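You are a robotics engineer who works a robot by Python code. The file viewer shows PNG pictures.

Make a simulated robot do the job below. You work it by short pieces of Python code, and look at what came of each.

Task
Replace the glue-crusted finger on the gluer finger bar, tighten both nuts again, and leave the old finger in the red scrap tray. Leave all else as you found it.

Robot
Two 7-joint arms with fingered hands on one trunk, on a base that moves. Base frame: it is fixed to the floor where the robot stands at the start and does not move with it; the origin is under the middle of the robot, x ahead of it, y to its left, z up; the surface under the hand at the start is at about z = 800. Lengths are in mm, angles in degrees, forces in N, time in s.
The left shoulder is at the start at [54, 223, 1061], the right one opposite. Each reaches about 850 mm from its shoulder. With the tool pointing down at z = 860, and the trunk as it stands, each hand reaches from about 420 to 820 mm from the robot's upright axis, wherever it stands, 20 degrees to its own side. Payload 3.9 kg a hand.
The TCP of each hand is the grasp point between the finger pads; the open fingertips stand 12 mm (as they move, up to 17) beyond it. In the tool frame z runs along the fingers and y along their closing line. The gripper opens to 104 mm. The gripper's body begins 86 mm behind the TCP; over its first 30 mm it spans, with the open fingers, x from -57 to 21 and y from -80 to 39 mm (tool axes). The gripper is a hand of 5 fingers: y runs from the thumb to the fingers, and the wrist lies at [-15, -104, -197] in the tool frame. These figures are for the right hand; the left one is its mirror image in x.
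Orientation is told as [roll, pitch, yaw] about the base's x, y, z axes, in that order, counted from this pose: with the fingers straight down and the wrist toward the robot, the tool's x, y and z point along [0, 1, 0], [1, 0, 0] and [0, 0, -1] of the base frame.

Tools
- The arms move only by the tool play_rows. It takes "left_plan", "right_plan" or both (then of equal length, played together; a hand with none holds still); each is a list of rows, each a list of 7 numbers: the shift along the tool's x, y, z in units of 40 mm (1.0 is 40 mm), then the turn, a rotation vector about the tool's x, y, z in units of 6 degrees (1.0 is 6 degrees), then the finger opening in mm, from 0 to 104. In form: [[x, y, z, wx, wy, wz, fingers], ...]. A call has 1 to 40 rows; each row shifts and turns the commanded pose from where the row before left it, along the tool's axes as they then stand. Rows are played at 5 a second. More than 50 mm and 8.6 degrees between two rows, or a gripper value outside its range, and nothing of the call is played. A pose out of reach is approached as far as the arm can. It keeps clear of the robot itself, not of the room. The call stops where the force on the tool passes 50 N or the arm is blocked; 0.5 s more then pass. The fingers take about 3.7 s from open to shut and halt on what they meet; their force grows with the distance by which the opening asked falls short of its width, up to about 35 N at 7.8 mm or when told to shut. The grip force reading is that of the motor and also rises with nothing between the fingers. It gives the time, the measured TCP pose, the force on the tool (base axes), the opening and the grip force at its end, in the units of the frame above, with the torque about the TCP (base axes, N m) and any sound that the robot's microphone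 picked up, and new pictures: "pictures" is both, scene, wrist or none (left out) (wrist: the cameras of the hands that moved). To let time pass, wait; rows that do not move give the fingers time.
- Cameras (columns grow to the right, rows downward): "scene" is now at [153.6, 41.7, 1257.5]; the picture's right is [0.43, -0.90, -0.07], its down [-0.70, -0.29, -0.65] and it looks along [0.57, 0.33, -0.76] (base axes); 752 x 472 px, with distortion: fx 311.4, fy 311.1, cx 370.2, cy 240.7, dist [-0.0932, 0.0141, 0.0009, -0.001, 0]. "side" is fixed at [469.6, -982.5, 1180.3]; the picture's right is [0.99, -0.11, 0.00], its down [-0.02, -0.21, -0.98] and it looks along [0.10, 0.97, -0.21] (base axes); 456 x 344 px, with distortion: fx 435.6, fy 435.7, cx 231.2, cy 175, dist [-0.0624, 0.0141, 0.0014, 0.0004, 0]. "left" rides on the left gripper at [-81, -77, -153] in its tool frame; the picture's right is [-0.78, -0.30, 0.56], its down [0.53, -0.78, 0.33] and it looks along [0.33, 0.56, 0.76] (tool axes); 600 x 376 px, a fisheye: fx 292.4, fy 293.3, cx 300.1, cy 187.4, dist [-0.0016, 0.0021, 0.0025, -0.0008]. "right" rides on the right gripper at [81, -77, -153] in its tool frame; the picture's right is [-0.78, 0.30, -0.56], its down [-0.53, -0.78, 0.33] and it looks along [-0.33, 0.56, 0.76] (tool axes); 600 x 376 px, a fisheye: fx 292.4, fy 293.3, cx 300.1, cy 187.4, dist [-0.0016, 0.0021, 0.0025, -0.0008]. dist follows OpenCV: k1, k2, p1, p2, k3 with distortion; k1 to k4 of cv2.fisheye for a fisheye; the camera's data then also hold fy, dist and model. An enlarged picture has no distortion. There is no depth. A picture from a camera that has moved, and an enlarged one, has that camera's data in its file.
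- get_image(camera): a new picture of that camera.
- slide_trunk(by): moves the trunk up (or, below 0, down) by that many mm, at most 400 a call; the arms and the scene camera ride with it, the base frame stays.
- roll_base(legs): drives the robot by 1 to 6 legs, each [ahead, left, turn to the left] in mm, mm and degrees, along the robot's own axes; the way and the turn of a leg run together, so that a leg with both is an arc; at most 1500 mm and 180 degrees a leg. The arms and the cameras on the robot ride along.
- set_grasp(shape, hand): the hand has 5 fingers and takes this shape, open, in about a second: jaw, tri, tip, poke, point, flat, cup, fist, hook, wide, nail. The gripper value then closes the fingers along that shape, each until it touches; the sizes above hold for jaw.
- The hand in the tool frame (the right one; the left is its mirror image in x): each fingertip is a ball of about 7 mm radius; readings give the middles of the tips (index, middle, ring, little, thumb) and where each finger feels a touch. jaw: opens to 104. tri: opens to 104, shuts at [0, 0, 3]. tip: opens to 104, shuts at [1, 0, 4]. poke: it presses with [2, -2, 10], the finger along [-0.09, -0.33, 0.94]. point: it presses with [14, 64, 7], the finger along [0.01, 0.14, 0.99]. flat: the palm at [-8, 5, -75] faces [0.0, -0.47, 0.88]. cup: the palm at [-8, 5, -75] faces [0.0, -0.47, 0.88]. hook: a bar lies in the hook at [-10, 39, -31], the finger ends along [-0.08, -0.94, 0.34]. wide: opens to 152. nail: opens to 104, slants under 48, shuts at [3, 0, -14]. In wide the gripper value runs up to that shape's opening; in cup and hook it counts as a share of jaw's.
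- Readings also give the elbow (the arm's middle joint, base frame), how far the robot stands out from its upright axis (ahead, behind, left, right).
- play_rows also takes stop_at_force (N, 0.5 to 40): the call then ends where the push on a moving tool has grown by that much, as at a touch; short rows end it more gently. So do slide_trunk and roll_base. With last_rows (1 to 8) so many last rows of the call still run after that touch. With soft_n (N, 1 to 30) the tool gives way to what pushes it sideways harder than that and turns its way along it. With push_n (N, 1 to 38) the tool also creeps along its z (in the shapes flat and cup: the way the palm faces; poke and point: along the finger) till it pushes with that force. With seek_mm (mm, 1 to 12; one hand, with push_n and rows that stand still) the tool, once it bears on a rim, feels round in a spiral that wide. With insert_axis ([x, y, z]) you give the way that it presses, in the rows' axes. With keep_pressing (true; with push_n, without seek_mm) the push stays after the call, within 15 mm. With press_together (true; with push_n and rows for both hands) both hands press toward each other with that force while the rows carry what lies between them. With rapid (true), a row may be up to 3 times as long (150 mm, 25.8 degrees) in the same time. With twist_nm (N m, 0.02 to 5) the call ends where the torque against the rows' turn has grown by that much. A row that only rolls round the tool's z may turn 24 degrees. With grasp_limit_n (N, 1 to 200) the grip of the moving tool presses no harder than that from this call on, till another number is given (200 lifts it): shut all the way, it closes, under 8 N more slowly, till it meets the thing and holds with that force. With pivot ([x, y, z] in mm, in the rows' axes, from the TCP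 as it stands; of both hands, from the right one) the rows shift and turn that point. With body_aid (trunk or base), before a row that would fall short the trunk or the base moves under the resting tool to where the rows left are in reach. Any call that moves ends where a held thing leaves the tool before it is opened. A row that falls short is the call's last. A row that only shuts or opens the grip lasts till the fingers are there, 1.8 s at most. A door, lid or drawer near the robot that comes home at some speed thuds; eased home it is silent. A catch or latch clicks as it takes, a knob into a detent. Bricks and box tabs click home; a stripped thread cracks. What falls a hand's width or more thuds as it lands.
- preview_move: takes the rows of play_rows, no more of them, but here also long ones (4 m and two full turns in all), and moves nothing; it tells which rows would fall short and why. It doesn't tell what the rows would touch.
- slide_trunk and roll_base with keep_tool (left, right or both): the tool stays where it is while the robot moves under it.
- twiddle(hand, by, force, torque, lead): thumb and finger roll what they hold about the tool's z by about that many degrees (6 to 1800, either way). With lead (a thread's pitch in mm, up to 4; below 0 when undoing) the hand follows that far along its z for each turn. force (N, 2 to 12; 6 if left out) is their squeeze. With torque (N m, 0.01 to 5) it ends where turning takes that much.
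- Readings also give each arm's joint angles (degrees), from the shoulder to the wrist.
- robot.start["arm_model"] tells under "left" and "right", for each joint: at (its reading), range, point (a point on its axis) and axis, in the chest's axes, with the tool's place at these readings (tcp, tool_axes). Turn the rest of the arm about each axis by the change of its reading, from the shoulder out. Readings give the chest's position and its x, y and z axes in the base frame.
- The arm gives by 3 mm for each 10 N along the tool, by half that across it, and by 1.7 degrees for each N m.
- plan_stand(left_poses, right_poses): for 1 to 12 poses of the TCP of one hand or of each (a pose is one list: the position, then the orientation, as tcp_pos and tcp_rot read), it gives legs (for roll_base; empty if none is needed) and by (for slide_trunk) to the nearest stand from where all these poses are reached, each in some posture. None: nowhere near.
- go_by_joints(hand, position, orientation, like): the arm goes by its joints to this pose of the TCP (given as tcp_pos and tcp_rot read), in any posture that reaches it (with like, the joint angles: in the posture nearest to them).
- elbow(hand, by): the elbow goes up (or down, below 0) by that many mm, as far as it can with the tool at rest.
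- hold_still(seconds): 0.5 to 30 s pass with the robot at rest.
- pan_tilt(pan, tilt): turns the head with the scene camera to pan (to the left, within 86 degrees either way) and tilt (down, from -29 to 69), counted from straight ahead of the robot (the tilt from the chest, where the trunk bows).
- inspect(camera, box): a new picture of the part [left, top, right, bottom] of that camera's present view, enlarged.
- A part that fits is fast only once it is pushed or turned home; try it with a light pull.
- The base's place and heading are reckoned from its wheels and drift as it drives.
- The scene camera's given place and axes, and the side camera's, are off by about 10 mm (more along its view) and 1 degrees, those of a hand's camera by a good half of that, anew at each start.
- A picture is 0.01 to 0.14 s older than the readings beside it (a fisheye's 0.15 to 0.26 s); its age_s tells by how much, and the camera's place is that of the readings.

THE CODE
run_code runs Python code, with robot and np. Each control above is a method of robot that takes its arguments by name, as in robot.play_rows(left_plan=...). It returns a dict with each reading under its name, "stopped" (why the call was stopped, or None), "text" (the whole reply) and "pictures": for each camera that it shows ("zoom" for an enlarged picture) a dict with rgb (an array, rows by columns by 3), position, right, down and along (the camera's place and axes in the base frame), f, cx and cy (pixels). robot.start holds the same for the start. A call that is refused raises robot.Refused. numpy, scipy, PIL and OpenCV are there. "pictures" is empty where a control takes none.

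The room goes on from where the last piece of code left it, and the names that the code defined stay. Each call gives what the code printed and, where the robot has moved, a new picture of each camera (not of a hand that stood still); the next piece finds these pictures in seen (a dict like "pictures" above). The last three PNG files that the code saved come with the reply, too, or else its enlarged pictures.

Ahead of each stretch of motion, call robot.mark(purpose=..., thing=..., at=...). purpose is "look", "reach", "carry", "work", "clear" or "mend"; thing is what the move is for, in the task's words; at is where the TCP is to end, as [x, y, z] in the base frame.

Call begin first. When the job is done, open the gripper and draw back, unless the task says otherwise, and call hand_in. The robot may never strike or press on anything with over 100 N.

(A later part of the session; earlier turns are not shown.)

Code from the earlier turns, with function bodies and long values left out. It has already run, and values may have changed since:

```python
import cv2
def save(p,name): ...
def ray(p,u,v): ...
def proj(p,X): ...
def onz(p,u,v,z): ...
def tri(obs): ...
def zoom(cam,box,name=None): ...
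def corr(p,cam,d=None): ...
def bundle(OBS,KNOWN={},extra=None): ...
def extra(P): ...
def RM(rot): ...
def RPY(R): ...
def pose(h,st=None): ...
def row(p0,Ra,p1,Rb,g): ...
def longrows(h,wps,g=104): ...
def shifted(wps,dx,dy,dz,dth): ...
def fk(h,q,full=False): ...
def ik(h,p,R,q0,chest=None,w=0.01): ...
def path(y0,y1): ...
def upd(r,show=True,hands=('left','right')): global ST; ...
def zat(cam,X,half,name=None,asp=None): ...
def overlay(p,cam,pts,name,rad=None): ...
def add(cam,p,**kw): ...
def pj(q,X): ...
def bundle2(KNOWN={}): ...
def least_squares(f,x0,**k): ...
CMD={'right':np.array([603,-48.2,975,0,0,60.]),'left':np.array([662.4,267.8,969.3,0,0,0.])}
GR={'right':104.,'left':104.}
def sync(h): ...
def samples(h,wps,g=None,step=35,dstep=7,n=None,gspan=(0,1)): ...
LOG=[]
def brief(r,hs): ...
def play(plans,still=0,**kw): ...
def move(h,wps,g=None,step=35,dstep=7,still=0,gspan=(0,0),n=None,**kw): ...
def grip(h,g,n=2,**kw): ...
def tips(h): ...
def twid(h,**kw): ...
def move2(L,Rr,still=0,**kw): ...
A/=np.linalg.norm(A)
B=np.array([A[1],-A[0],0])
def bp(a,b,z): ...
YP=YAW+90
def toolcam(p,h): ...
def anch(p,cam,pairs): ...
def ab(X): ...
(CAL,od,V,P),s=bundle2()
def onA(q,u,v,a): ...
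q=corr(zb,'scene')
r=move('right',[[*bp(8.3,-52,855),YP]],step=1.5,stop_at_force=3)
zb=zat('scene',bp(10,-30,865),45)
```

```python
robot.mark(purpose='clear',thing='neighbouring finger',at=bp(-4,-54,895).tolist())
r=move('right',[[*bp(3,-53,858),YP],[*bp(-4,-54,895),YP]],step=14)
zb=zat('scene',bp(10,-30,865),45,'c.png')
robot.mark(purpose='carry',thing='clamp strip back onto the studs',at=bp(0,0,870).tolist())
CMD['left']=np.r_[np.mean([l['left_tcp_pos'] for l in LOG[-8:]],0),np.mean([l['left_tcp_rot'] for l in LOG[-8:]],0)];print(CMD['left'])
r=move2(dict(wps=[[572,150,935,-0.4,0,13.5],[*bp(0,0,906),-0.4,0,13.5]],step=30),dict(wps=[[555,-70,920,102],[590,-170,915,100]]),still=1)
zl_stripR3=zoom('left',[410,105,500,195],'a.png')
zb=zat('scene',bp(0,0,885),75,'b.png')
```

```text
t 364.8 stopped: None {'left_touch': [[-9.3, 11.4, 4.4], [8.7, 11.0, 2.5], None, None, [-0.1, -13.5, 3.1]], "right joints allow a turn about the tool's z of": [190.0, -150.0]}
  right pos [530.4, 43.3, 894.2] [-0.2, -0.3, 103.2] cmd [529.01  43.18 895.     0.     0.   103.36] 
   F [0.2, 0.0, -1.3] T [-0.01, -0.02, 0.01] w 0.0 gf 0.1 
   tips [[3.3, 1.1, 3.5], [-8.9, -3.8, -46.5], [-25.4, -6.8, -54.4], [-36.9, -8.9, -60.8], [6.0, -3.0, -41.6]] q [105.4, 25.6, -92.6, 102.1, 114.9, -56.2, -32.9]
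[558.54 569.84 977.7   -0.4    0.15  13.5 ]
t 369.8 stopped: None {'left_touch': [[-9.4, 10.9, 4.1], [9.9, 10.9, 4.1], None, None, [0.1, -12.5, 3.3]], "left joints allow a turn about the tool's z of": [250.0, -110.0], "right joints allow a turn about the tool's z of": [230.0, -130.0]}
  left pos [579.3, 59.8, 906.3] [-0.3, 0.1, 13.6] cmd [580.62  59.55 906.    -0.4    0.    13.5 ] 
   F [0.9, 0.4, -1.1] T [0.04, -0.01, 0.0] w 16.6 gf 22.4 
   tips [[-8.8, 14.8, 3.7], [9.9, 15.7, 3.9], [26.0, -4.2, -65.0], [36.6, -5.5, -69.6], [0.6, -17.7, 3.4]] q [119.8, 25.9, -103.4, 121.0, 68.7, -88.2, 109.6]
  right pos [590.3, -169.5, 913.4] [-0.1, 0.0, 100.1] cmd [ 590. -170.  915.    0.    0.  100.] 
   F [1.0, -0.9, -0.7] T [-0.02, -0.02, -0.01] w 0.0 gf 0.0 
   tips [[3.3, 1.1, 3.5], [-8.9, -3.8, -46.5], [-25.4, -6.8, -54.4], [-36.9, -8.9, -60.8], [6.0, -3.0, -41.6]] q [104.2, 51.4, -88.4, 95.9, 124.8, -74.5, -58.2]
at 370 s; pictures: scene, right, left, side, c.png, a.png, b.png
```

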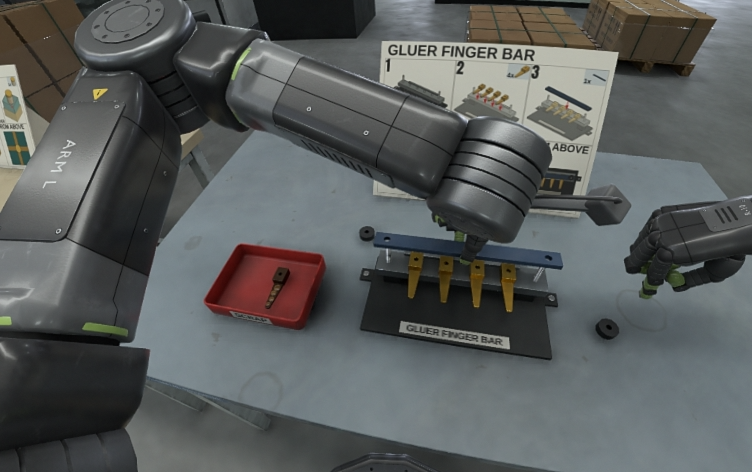

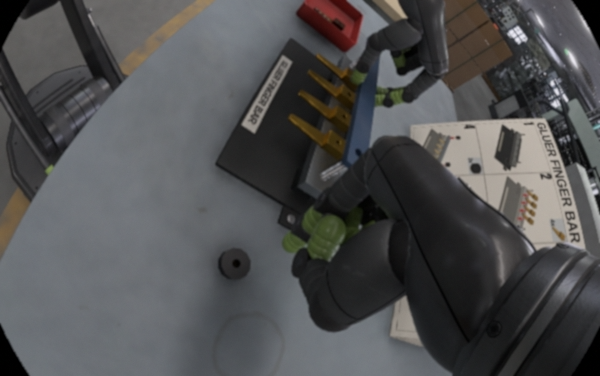

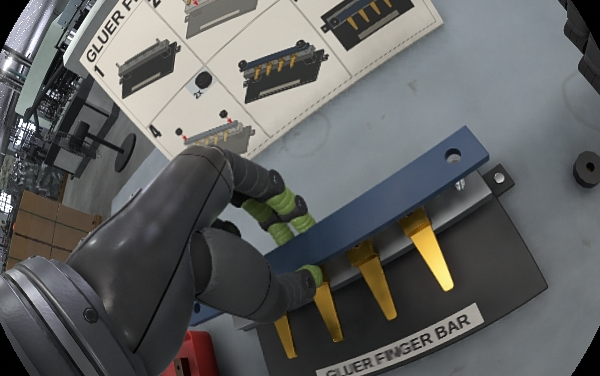

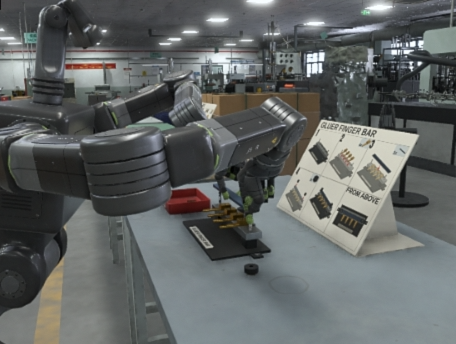

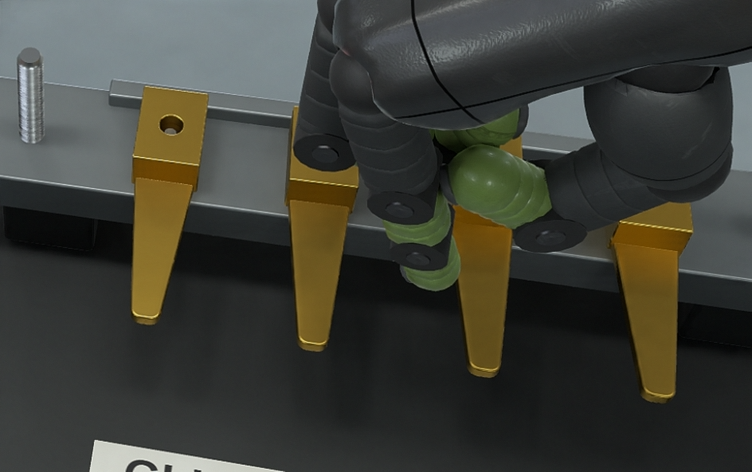

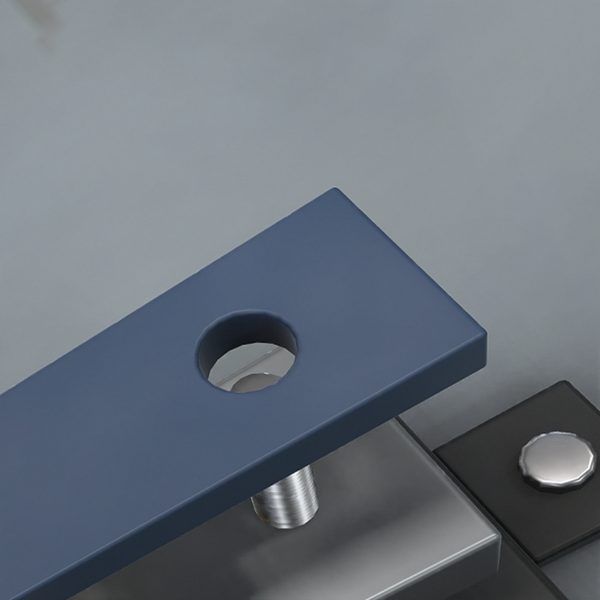

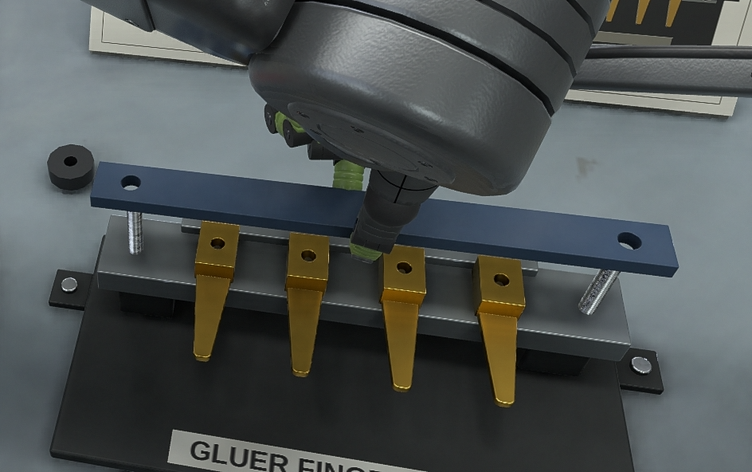

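```python
zL=zat('scene',bp(112,0,880),38,'a.png');zR=zat('scene',bp(-112,0,880),38,'b.png')
zS=zat('side',bp(0,0,885),32)
zlL=zoom('left',[170,280,240,350])
save(np.hstack([cv2.resize(zS['rgb'],(788,600),interpolation=cv2.INTER_CUBIC),zlL['rgb']]),'c.png')
```

```text
at 370 s; pictures: a.png, b.png, c.png
```

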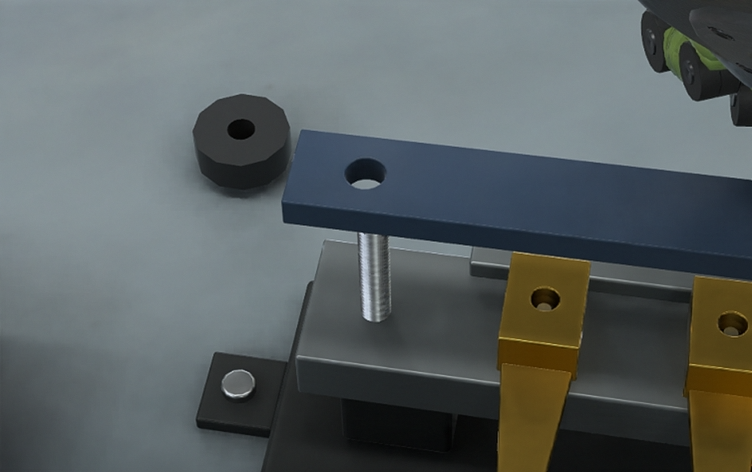

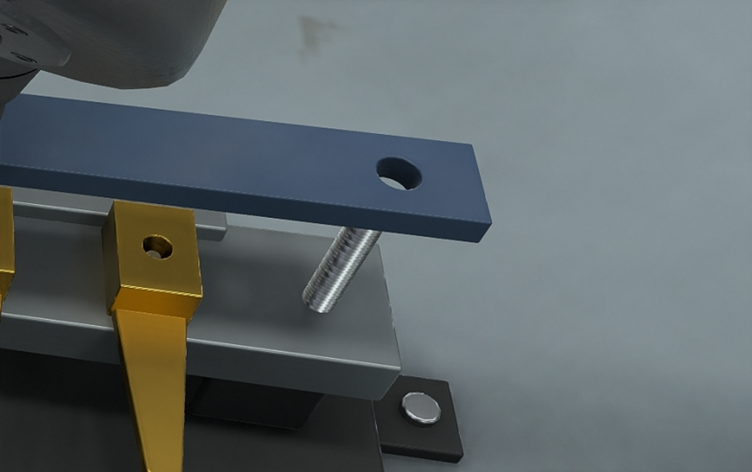

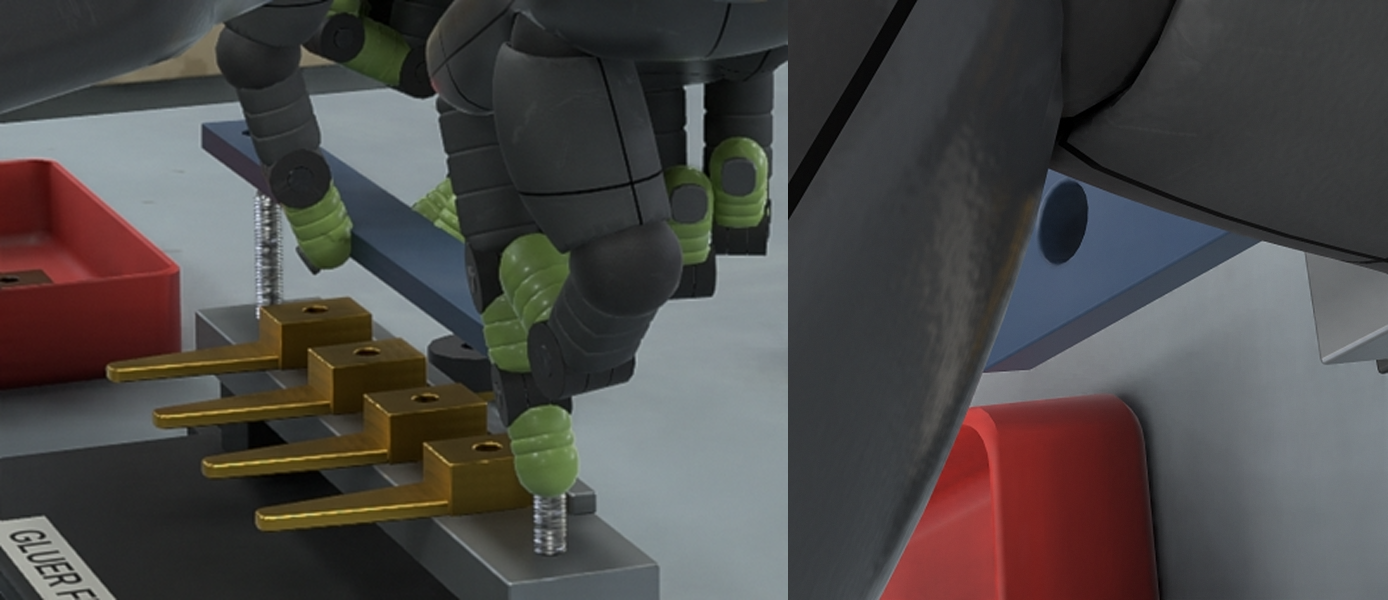

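```python
qL=anch(zL,'scene',[(P['lugL'],(238,383)),(bp(69,0,863),(545,298.5)),(P['barFL'],(297,355))])
qR=anch(zR,'scene',[(P['lugR'],(422,407)),(bp(-69,0,863),(157.5,246.5)),(P['barFR'],(401,369))])
ql=anch(zl_stripR3,'left',[(P['lugR'],(558,459)),(P['barFR'],(499,533))])
qll=corr(zlL,'left');qll['position']=ql['position']
qS=corr(zS,'side');k=zS['rgb'].shape[1]/788
X,e=tri([(qR,399,174),(ql,246,351)]);print('holeR',ab(X),e)
X,e=tri([(qR,491,223),(ql,487,333)]);print('FR',ab(X),e,ab(P['stripFR']))
X,e=tri([(qL,365.5,174),(qll,1063-788,222)]);print('holeL',ab(X),e)
X,e=tri([(qL,282,202),(qS,202*k,124*k)]);print('FL',ab(X),e,ab(P['stripFL']))
print('holeL on z',ab(onz(qL,365.5,174,X[2])))
NL=onz(qL,241,129,815.6);print('left nut',NL)
```

```text
holeR [-111.21   -1.97  905.9 ] [0.2, 0.2]
FR [-128.76  -13.74  906.3 ] [0.0, 0.0] [-129.6   -11.95  871.11]
holeL [112.89  -2.1  905.  ] [0.0, 0.0]
FL [130.45 -14.16 905.9 ] [0.3, 0.3] [129.35 -11.86 870.98]
holeL on z [112.73  -2.91 905.9 ]
left nut [625.37 244.78 815.6 ]
at 370 s; pictures: none, as the robot has not moved
```

```python
c=CMD['left'].copy();T=c[:3]-0.85*A+2.0*B
r=move('left',[[T[0],T[1],899,*c[3:]]],step=2.5,still=1)
zl4=zoom('left',[410,105,500,195],'c.png')
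zL=zat('scene',bp(112,0,880),38,'a.png');zR=zat('scene',bp(-112,0,880),38,'b.png')
```

```text
t 371.1 stopped: None {'left_touch': [[-9.0, 10.4, 4.1], [9.9, 11.2, 4.9], None, None, [0.1, -12.2, 2.8]], "left joints allow a turn about the tool's z of": [250.0, -110.0]}
  left pos [581.3, 58.4, 900.6] [-0.3, 0.1, 13.6] cmd [582.76  59.19 899.    -0.4    0.    13.5 ] 
   F [0.2, 0.2, -1.4] T [-0.01, 0.04, -0.01] w 16.6 gf 21.6 
   tips [[-8.8, 14.8, 3.7], [9.9, 15.7, 3.9], [26.0, -4.2, -65.0], [36.6, -5.5, -69.6], [0.6, -17.7, 3.4]] q [119.0, 25.7, -103.9, 120.6, 67.7, -87.8, 109.8]
at 371 s; pictures: scene, left, side, c.png, a.png, b.png
```

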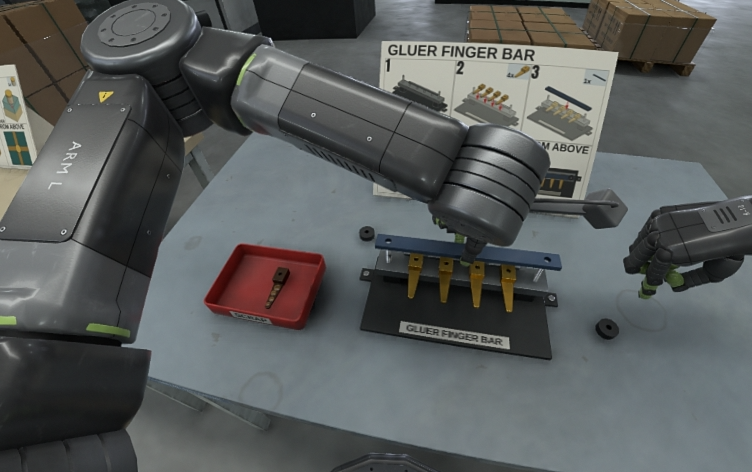

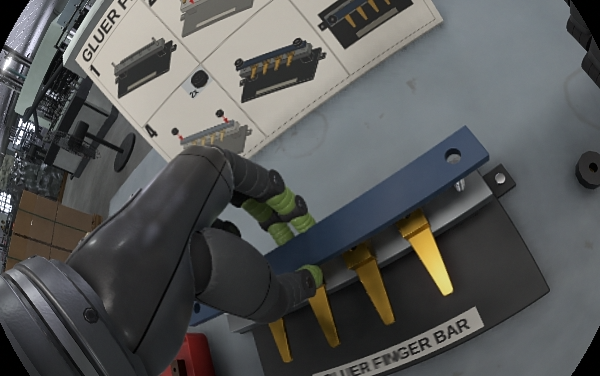

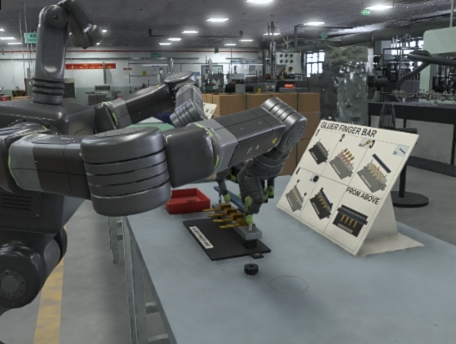

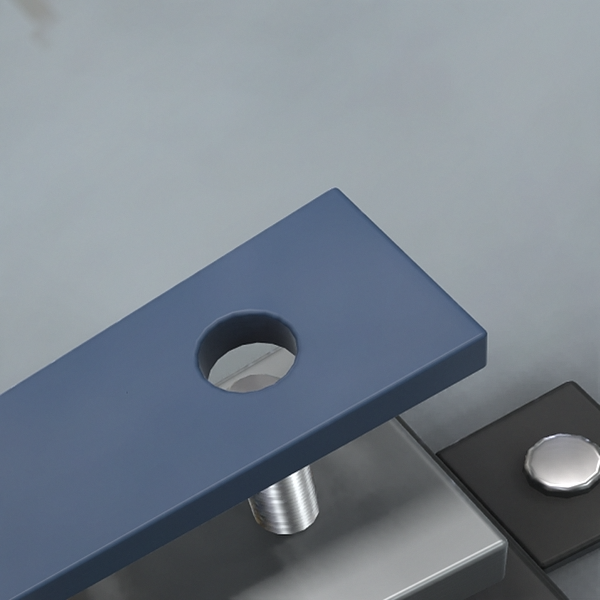

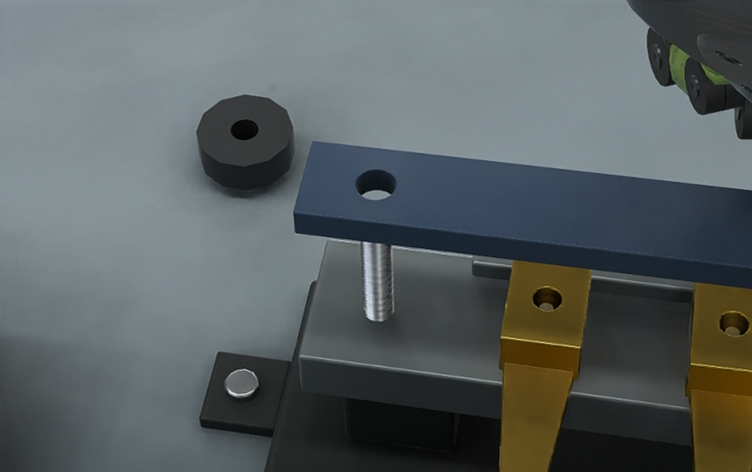

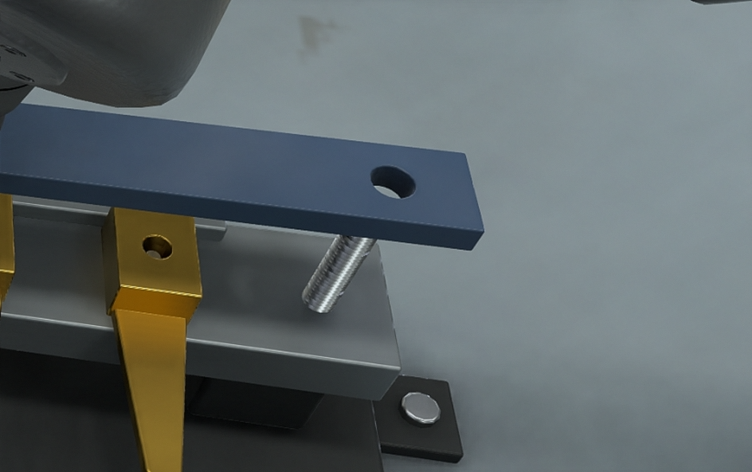

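```python
qL=anch(zL,'scene',[(P['lugL'],(241.5,382.5)),(bp(69,0,863),(547,298.5)),(P['barFL'],(300,355))])
qR=anch(zR,'scene',[(P['lugR'],(421.5,407)),(bp(-69,0,863),(157.5,246.5)),(P['barFR'],(400,369))])
ql=anch(zl4,'left',[(P['lugR'],(564.5,461.5)),(P['barFR'],(505,540))])
X,e=tri([(qR,393.5,182.5),(ql,246,351)]);a1=ab(X);print('holeR',a1,e)
a2=ab(onz(qL,376,184.5,X[2]-0.5));print('holeL',a2)
off=np.array([(a1[0]+a2[0])/2,(a1[1]+a2[1])/2]);print(off)
if np.abs(off).max()<1.3 and abs(a1[1]-a2[1])<1.5:
    c=CMD['left'].copy();T=c[:3]-off[0]*A*0.8-off[1]*B*0.8
    r=move('left',[[T[0],T[1],896.5,*c[3:]],[T[0],T[1],869,*c[3:]]],step=2.5,stop_at_force=3.5)
    zl4=zoom('left',[410,105,500,195],'c.png')
    zL=zat('scene',bp(112,0,880),38,'a.png');zR=zat('scene',bp(-112,0,880),38,'b.png')
```

```text
holeR [-112.46    0.71  899.7 ] [0.3, 0.3]
holeL [111.59   0.01 899.2 ]
[-0.43  0.36]
t 374.1 stopped: None {'left_touch': [[-7.8, 11.2, 4.4], [8.9, 11.0, 3.1], None, None, [0.6, -12.7, 3.0]], "left joints allow a turn about the tool's z of": [250.0, -80.0]}
  left pos [582.7, 59.7, 870.7] [-0.3, -0.1, 13.5] cmd [582.4   59.46 869.    -0.4    0.    13.5 ] 
   F [0.7, 0.6, 2.1] T [0.03, 0.01, -0.01] w 16.5 gf 22.0 
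   tips [[-8.1, 15.0, 4.0], [8.5, 15.0, 3.6], [26.0, -4.2, -65.0], [36.6, -5.5, -69.6], [0.6, -17.7, 3.4]] q [116.4, 25.0, -107.0, 121.1, 63.5, -86.2, 112.4]
at 374 s; pictures: scene, left, side, c.png, a.png, b.png
```

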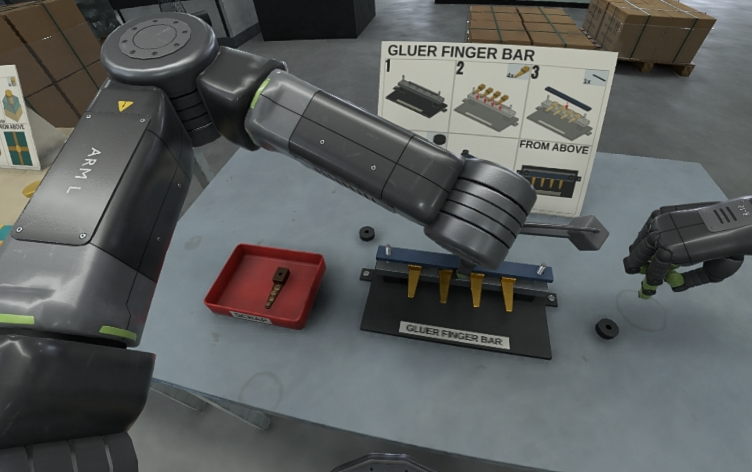

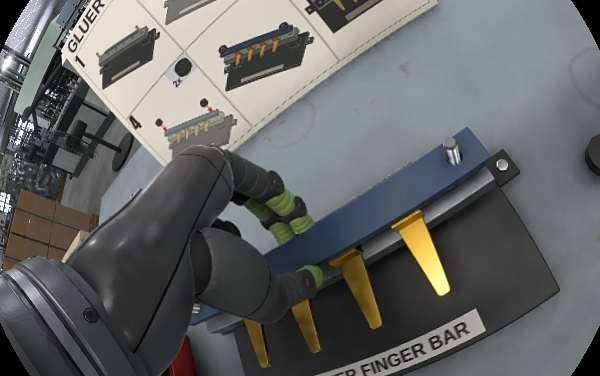

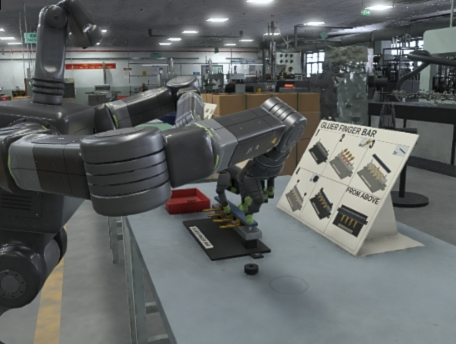

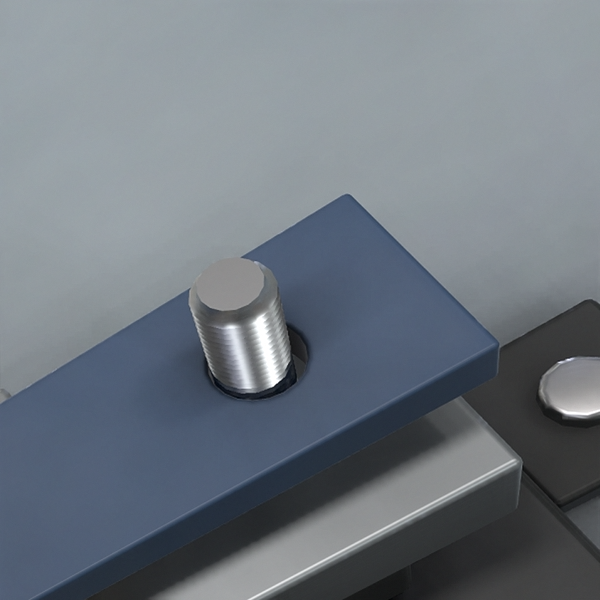

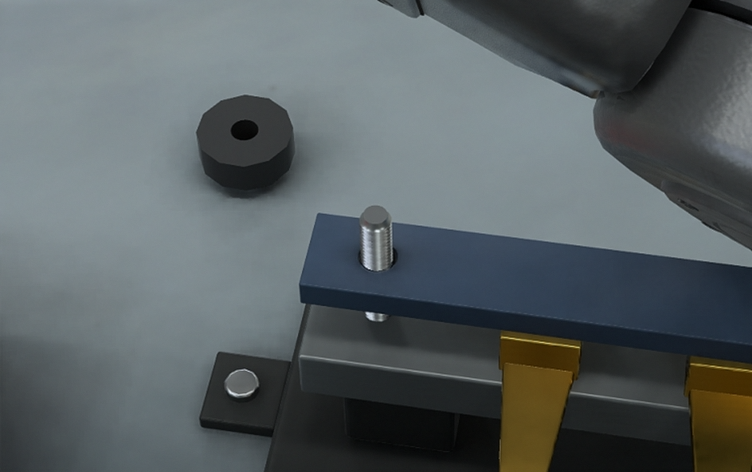

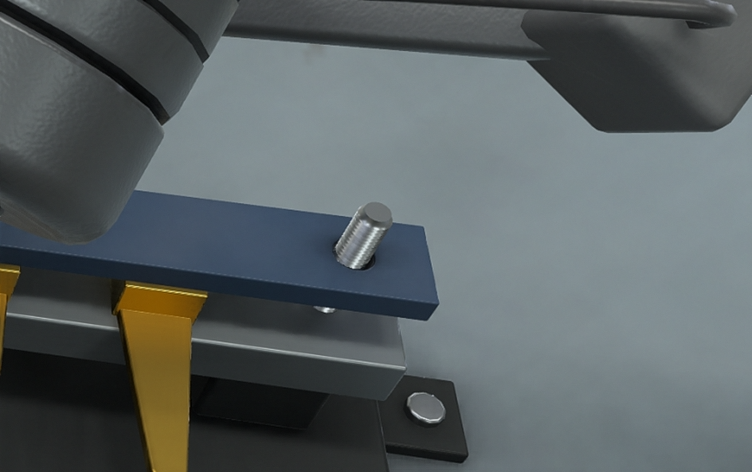

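```python
robot.mark(purpose='clear',thing='clamp strip',at=bp(0,0,910).tolist())
r=grip('left',40,1)
CMD['left']=np.array([582.0,59.3,870.5,-0.3,-0.1,13.5])
robot.mark(purpose='reach',thing='both nuts on the bench',at=[625.4,244.8,813.5])
r=move('left',[[582,60,905,13.5],[607,170,930,6],[625.4,244.8,875,0]],step=30)
for h in('left','right'):
    r=upd(robot.set_grasp(shape='tip',hand=h),False);GR[h]=104
brief(r,['left','right'])
za=zat('right',[590,-170,815.6],40);overlay(za,'right',[[590,-170,815.6]],'a.png')
zl=zat('left',NL,40);overlay(zl,'left',[NL],'b.png')
zb=zat('scene',bp(0,-20,865),75,'c.png')
```

```text
t 375.8 stopped: None {'left_mean force': [0.08, 0.06, 1.03], 'right_mean force': [-0.03, 0.05, 0.01], "left joints allow a turn about the tool's z of": [250.0, -80.0]}
  left pos [584.0, 59.8, 867.9] [-0.3, 0.0, 13.6] cmd [582.4   59.46 869.    -0.4    0.    13.5 ] 
   F [-0.1, 0.2, 0.5] T [0.0, 0.0, -0.02] w 40.2 gf 0.1 
   tips [[-8.7, 27.2, 4.0], [9.0, 27.2, 4.7], [24.8, -7.3, -55.7], [35.4, -8.1, -63.1], [0.9, -28.9, 3.1]] q [116.2, 25.0, -107.1, 120.9, 63.4, -86.1, 112.4]
t 379.1 stopped: None {"left joints allow a turn about the tool's z of": [210.0, -120.0]}
  left pos [624.4, 243.1, 873.2] [0.1, 0.2, 0.0] cmd [625.4 244.8 875.    0.    0.   -0. ] 
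   F [0.7, 0.4, 0.5] T [0.0, -0.03, 0.01] w 40.2 gf 0.2 
   tips [[-8.7, 27.2, 4.0], [9.0, 27.2, 4.7], [25.2, -7.0, -55.5], [36.1, -8.8, -62.4], [-0.6, -28.2, 2.6]] q [118.1, 61.2, -110.9, 120.8, 61.9, -64.5, 67.7]
t 380.9 stopped: None {}
  left pos [625.3, 243.7, 874.2] [0.1, 0.2, 0.0] cmd [625.4 244.8 875.    0.    0.   -0. ] 
   F [-0.2, 0.5, -0.5] T [0.03, -0.03, -0.03] w 99.1 gf 0.1 
   tips [[-0.1, 59.1, 1.8], [8.9, -4.5, -46.5], [25.2, -7.0, -55.5], [36.1, -8.8, -62.4], [0.4, -59.4, 2.7]] q [118.2, 61.2, -110.9, 120.7, 62.0, -64.5, 67.6]
  right pos [590.6, -169.2, 913.9] [-0.1, 0.1, 100.1] cmd [ 590. -170.  915.    0.    0.  100.] 
   F [-0.8, 0.4, -0.7] T [0.04, 0.02, -0.01] w 94.4 gf 0.0 
   tips [[1.0, 53.1, 4.6], [-8.9, -3.8, -46.5], [-25.4, -6.8, -54.4], [-36.9, -8.9, -60.8], [1.6, -55.8, 2.6]] q [105.1, 51.3, -89.5, 95.9, 125.4, -74.1, -58.4]
at 381 s; pictures: scene, right, left, side, a.png, b.png, c.png
```

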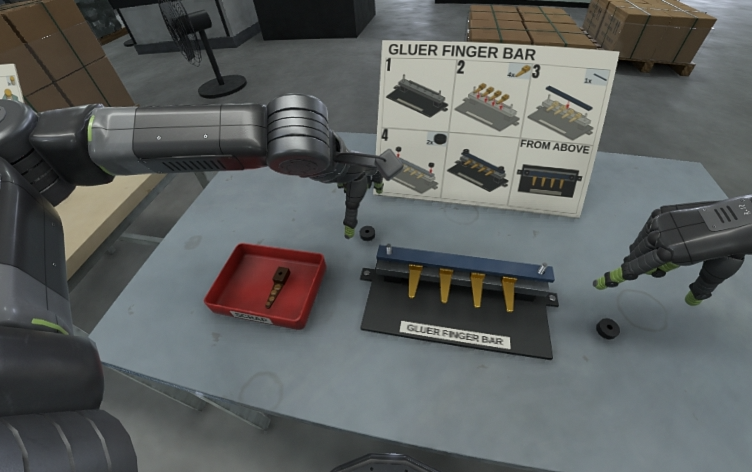

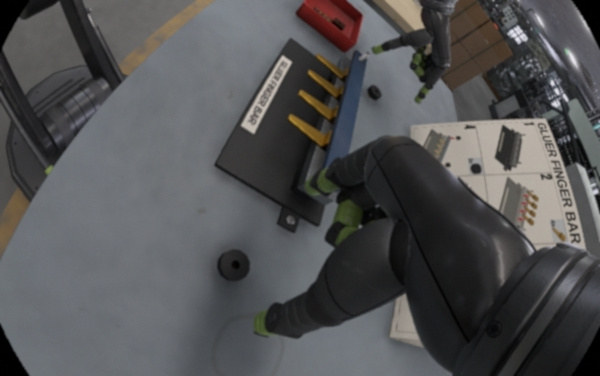

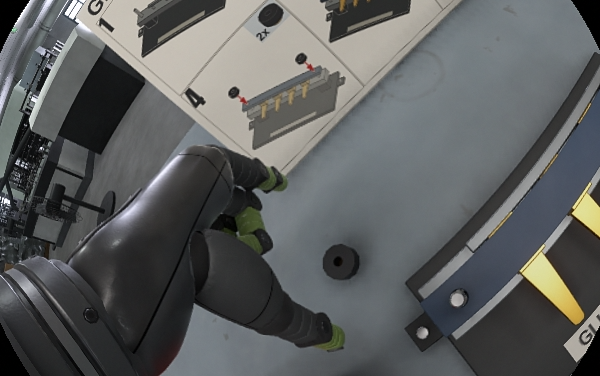

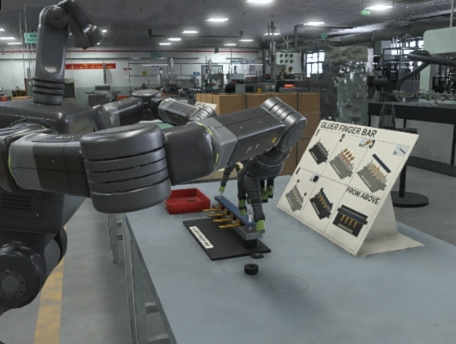

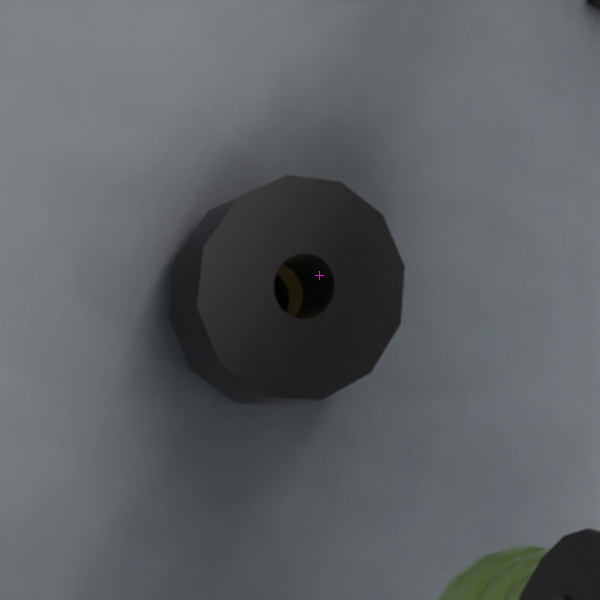

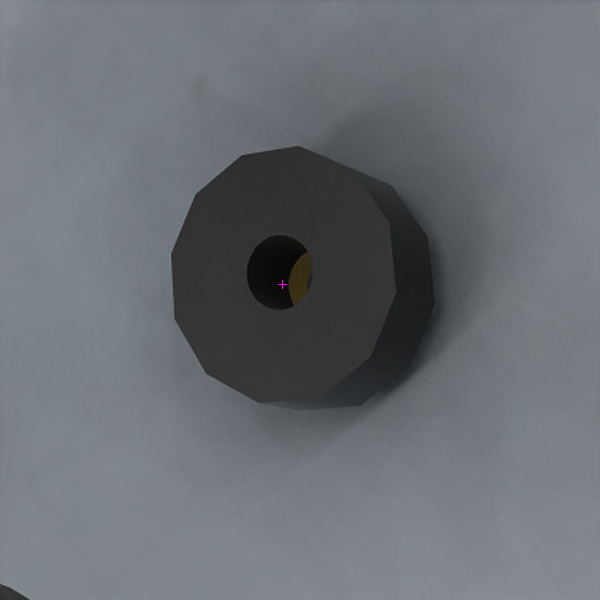

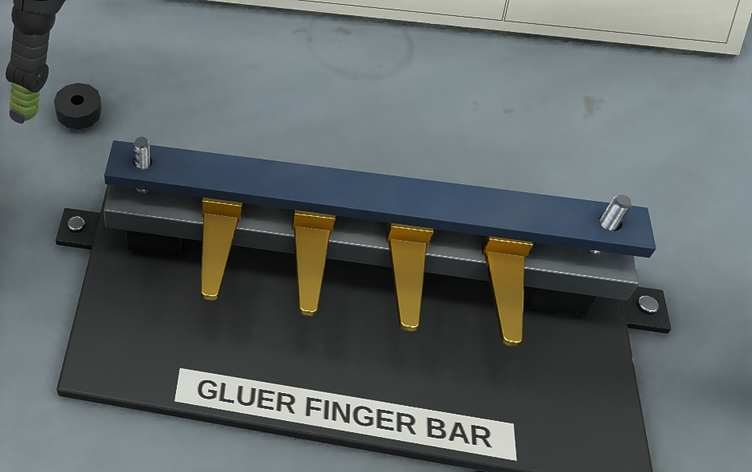

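```python
tc=toolcam(za,'right');t=onz(tc,304,286,913.7-815.5);print(t)
tl=onz(toolcam(zl,'left'),280,272.5,873.8-815.5);print(tl)
c=CMD['right'].copy();T=c[:3]+RM(c[3:])@np.r_[t[:2],0];print(T)
robot.mark(purpose='reach',thing='right nut',at=[float(T[0]),float(T[1]),813.5])
CMD['right'][2]=913.7
r=move('right',[[T[0],T[1],840,100],[T[0],T[1],813.8,100]],g=44,step=16,still=1)
NB={'right':[235,185,355,305],'left':[245,185,365,305]}
z0=zoom('right',NB['right'],'a.png')
r=grip('right',0,3,grasp_limit_n=10)
z1=zoom('right',NB['right'],'b.png')
```

```text
[ 1.71 -3.73 98.2 ]
[ 1.77  0.91 58.3 ]
[ 588.97 -173.97  915.  ]
t 383.7 stopped: None {"right joints allow a turn about the tool's z of": [200.0, -130.0]}
  right pos [589.9, -174.3, 815.8] [-0.1, 0.1, 100.1] cmd [ 588.97 -173.97  813.8     0.      0.    100.  ] 
   F [0.3, -0.2, -0.2] T [-0.02, -0.03, -0.01] w 44.0 gf 0.1 
   tips [[-0.1, 28.7, 3.9], [-8.9, -3.8, -46.5], [-25.4, -6.8, -54.4], [-36.5, -7.8, -61.5], [0.4, -29.9, 2.6]] q [94.9, 52.1, -92.8, 96.0, 120.2, -65.4, -65.1]
t 385.9 stopped: None {'left_mean force': [-0.06, -0.14, 0.07], 'right_mean force': [0.1, -0.11, -0.05], 'right_touch': [[0.0, 12.2, 4.4], None, None, None, [-0.2, -15.8, 3.0]], "right joints allow a turn about the tool's z of": [200.0, -130.0]}
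  right pos [589.8, -174.2, 815.7] [-0.1, 0.1, 100.1] cmd [ 588.97 -173.97  813.8     0.      0.    100.  ] 
   F [0.4, -0.2, -0.2] T [0.01, -0.01, 0.02] w 22.1 gf 9.9 
   tips [[0.5, 16.2, 3.6], [-8.7, -2.7, -56.7], [-25.1, -5.9, -64.4], [-37.0, -7.6, -69.5], [0.6, -20.5, 2.6]] q [94.9, 52.0, -92.9, 96.0, 120.2, -65.5, -65.1]
at 386 s; pictures: scene, right, side, a.png, b.png
```

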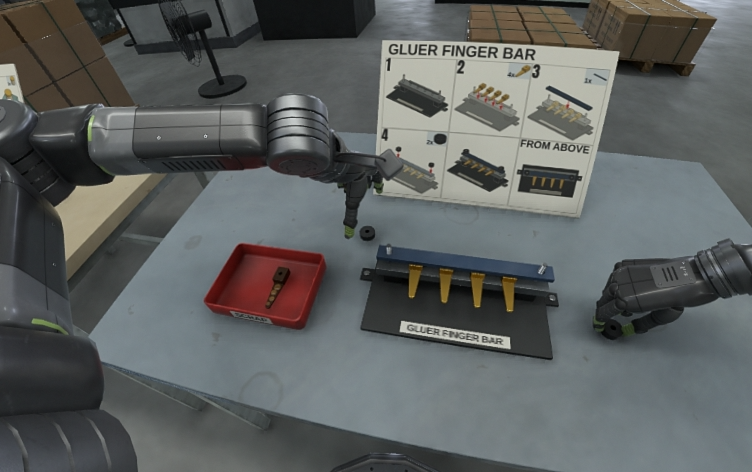

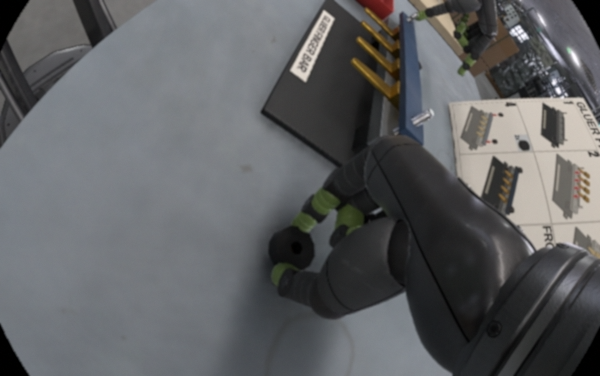

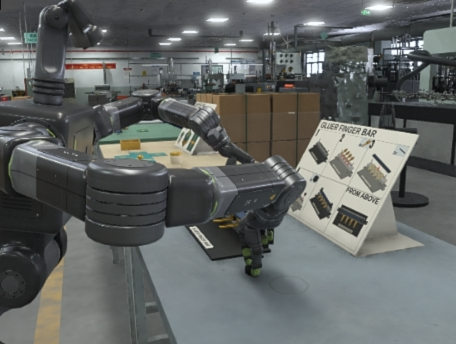

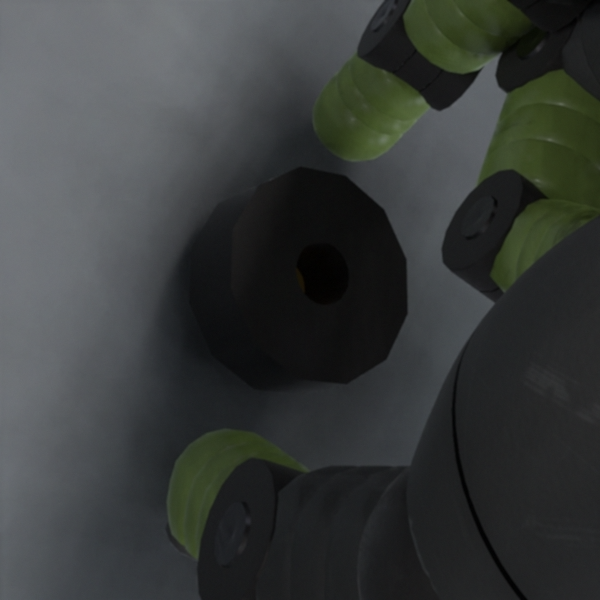

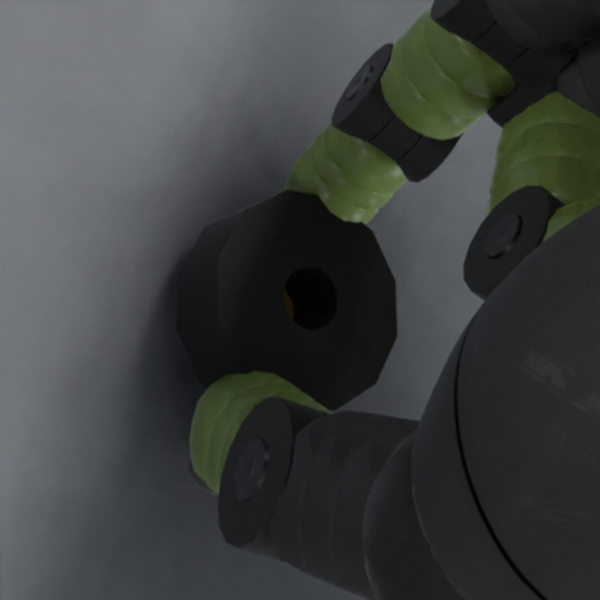

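```python
tn=onz(toolcam(z1,'right'),311,298,-0.8);print(onz(toolcam(z0,'right'),323,273,-0.8),tn)
robot.mark(purpose='carry',thing='right nut onto its stud',at=[float(P['studR'][0]),float(P['studR'][1]),892])
CMD['right']=np.array([589.5,-174.0,814.7,-0.1,0.1,100.1])
YR=110
T=P['studR']-RM([0,0,YR])@np.r_[0,-1.9,0]
r=move('right',[[591,-165,875,102],[603,-85,920,108],[T[0],T[1],908,YR]],step=25,still=1)
z1=zoom('right',NB['right'],'a.png')
zR=zat('scene',bp(-112,0,880),38,'b.png')
zS=zat('side',P['studR'],18);save(cv2.resize(zS['rgb'],None,fx=2,fy=2,interpolation=cv2.INTER_CUBIC),'c.png')
```

```text
[ 0.19  0.61 -0.8 ] [ 0.69 -3.45 -0.8 ]
t 389.0 stopped: None {'right_touch': [[0.5, 11.5, 3.3], None, None, None, [-0.2, -16.4, 2.4]], "right joints allow a turn about the tool's z of": [240.0, -120.0]}
  right pos [605.9, -48.7, 907.8] [-0.1, 0.0, 109.5] cmd [605.84 -47.54 908.     0.     0.   110.  ] 
   F [-0.4, 0.1, -0.3] T [0.01, 0.05, 0.01] w 22.1 gf 10.1 
   tips [[0.5, 16.2, 3.6], [-8.4, -2.3, -58.0], [-25.0, -4.8, -65.2], [-37.2, -5.7, -71.3], [0.6, -20.5, 2.6]] q [103.4, 31.6, -88.9, 86.6, 124.4, -72.5, -58.4]
at 389 s; pictures: scene, right, side, a.png, b.png, c.png
```

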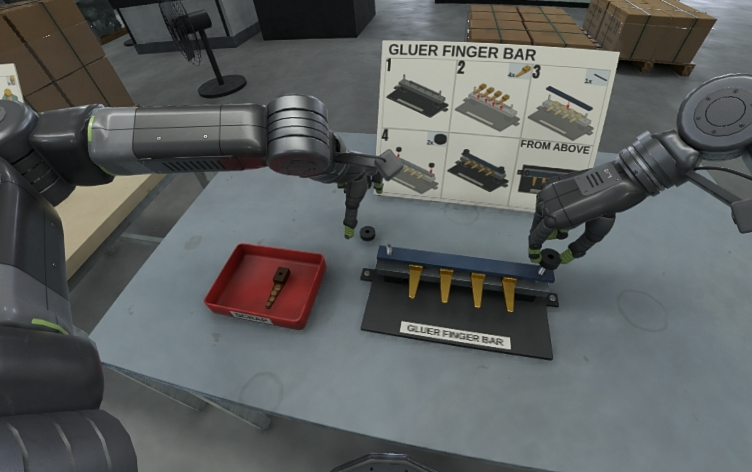

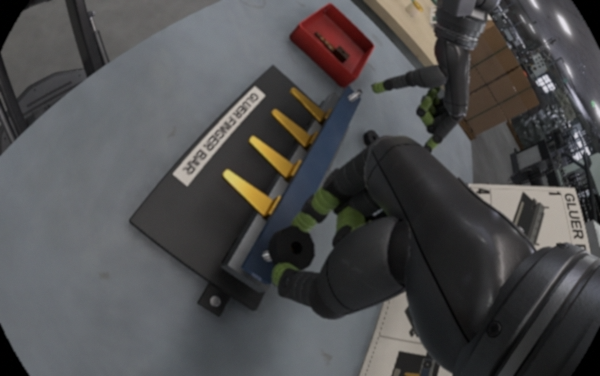

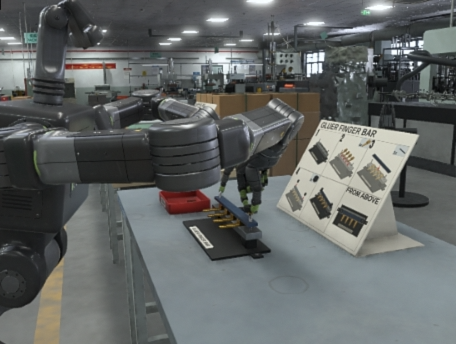

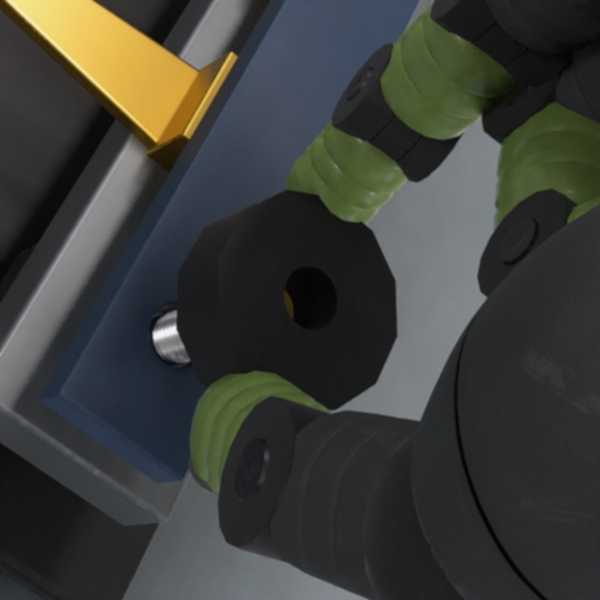

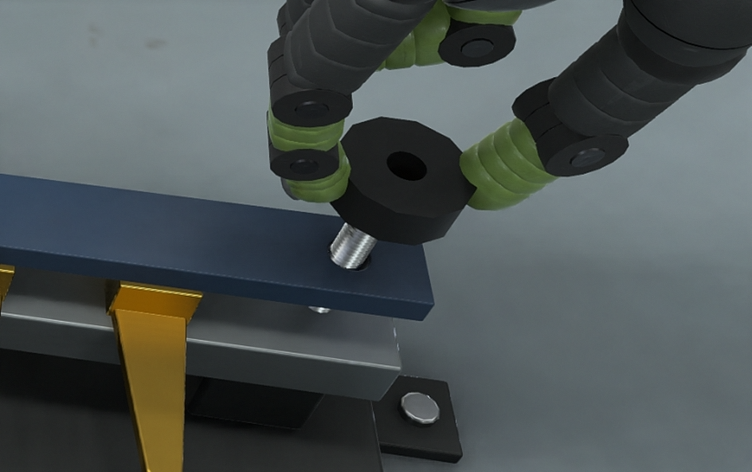

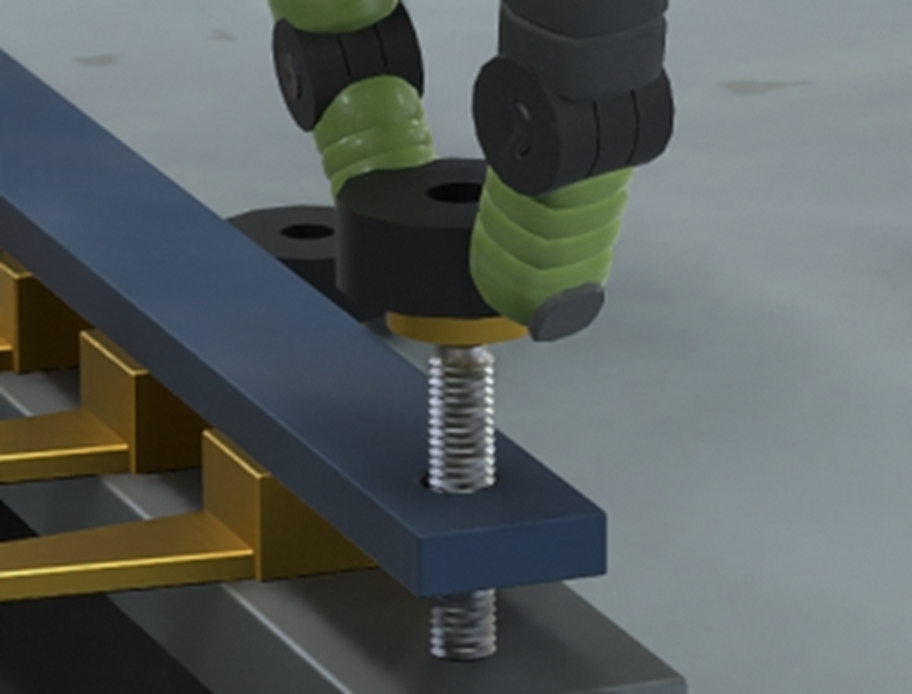

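```python
qR=anch(zR,'scene',[(P['lugR'],(420.5,407.5)),(P['barFR'],(399.5,369.5))])
qS=anch(zS,'side',[(P['studR'],(461/2,343/2))])
print(pj(qS,P['studR'])*2,pj(qS,bp(-112,0,849))*2,pj(qR,bp(-112,0,871)))
X,e=tri([(qR,406,165.5),(qS,462/2,192/2)]);print(ab(X),e)
tc=toolcam(z1,'right');print('strip hole',onz(tc,178,335,907.8-871),'nut',onz(tc,311,298,907.8-X[2]))
```

```text
[460.95 342.87] [462.02 658.72] [346.82 254.19]
[-112.69   -0.06  907.4 ] [0.1, 0.1]
strip hole [ 0.67 -2.66 36.8 ] nut [ 0.05 -2.88  0.4 ]
at 389 s; pictures: none, as the robot has not moved
```

```python
c=CMD['right'].copy();T=c[:3]+0.5*A-0.15*B
r=move('right',[[T[0],T[1],906,*c[3:]],[T[0],T[1],890.5,*c[3:]]],step=1.5,stop_at_force=3)
z1=zoom('right',NB['right'],'a.png')
zR=zat('scene',bp(-112,0,880),38,'b.png')
zS=zat('side',P['studR'],18);save(cv2.resize(zS['rgb'],None,fx=2,fy=2,interpolation=cv2.INTER_CUBIC),'c.png')
```

```text
t 392.1 stopped: None {'right_touch': [[0.7, 12.1, 4.1], None, None, None, [0.0, -16.3, 2.5]], "right joints allow a turn about the tool's z of": [240.0, -120.0]}
  right pos [605.7, -47.5, 894.0] [-0.2, 0.0, 109.5] cmd [605.58 -47.09 890.5    0.     0.   110.  ] 
   F [-1.1, 0.1, 3.0] T [-0.01, 0.03, 0.02] w 22.1 gf 10.0 
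   tips [[0.5, 16.2, 3.6], [-8.4, -2.3, -58.0], [-25.0, -4.8, -65.2], [-37.2, -5.7, -71.3], [0.6, -20.5, 2.6]] q [101.7, 31.6, -89.1, 86.7, 123.2, -71.5, -59.0]
at 392 s; pictures: scene, right, side, a.png, b.png, c.png
```

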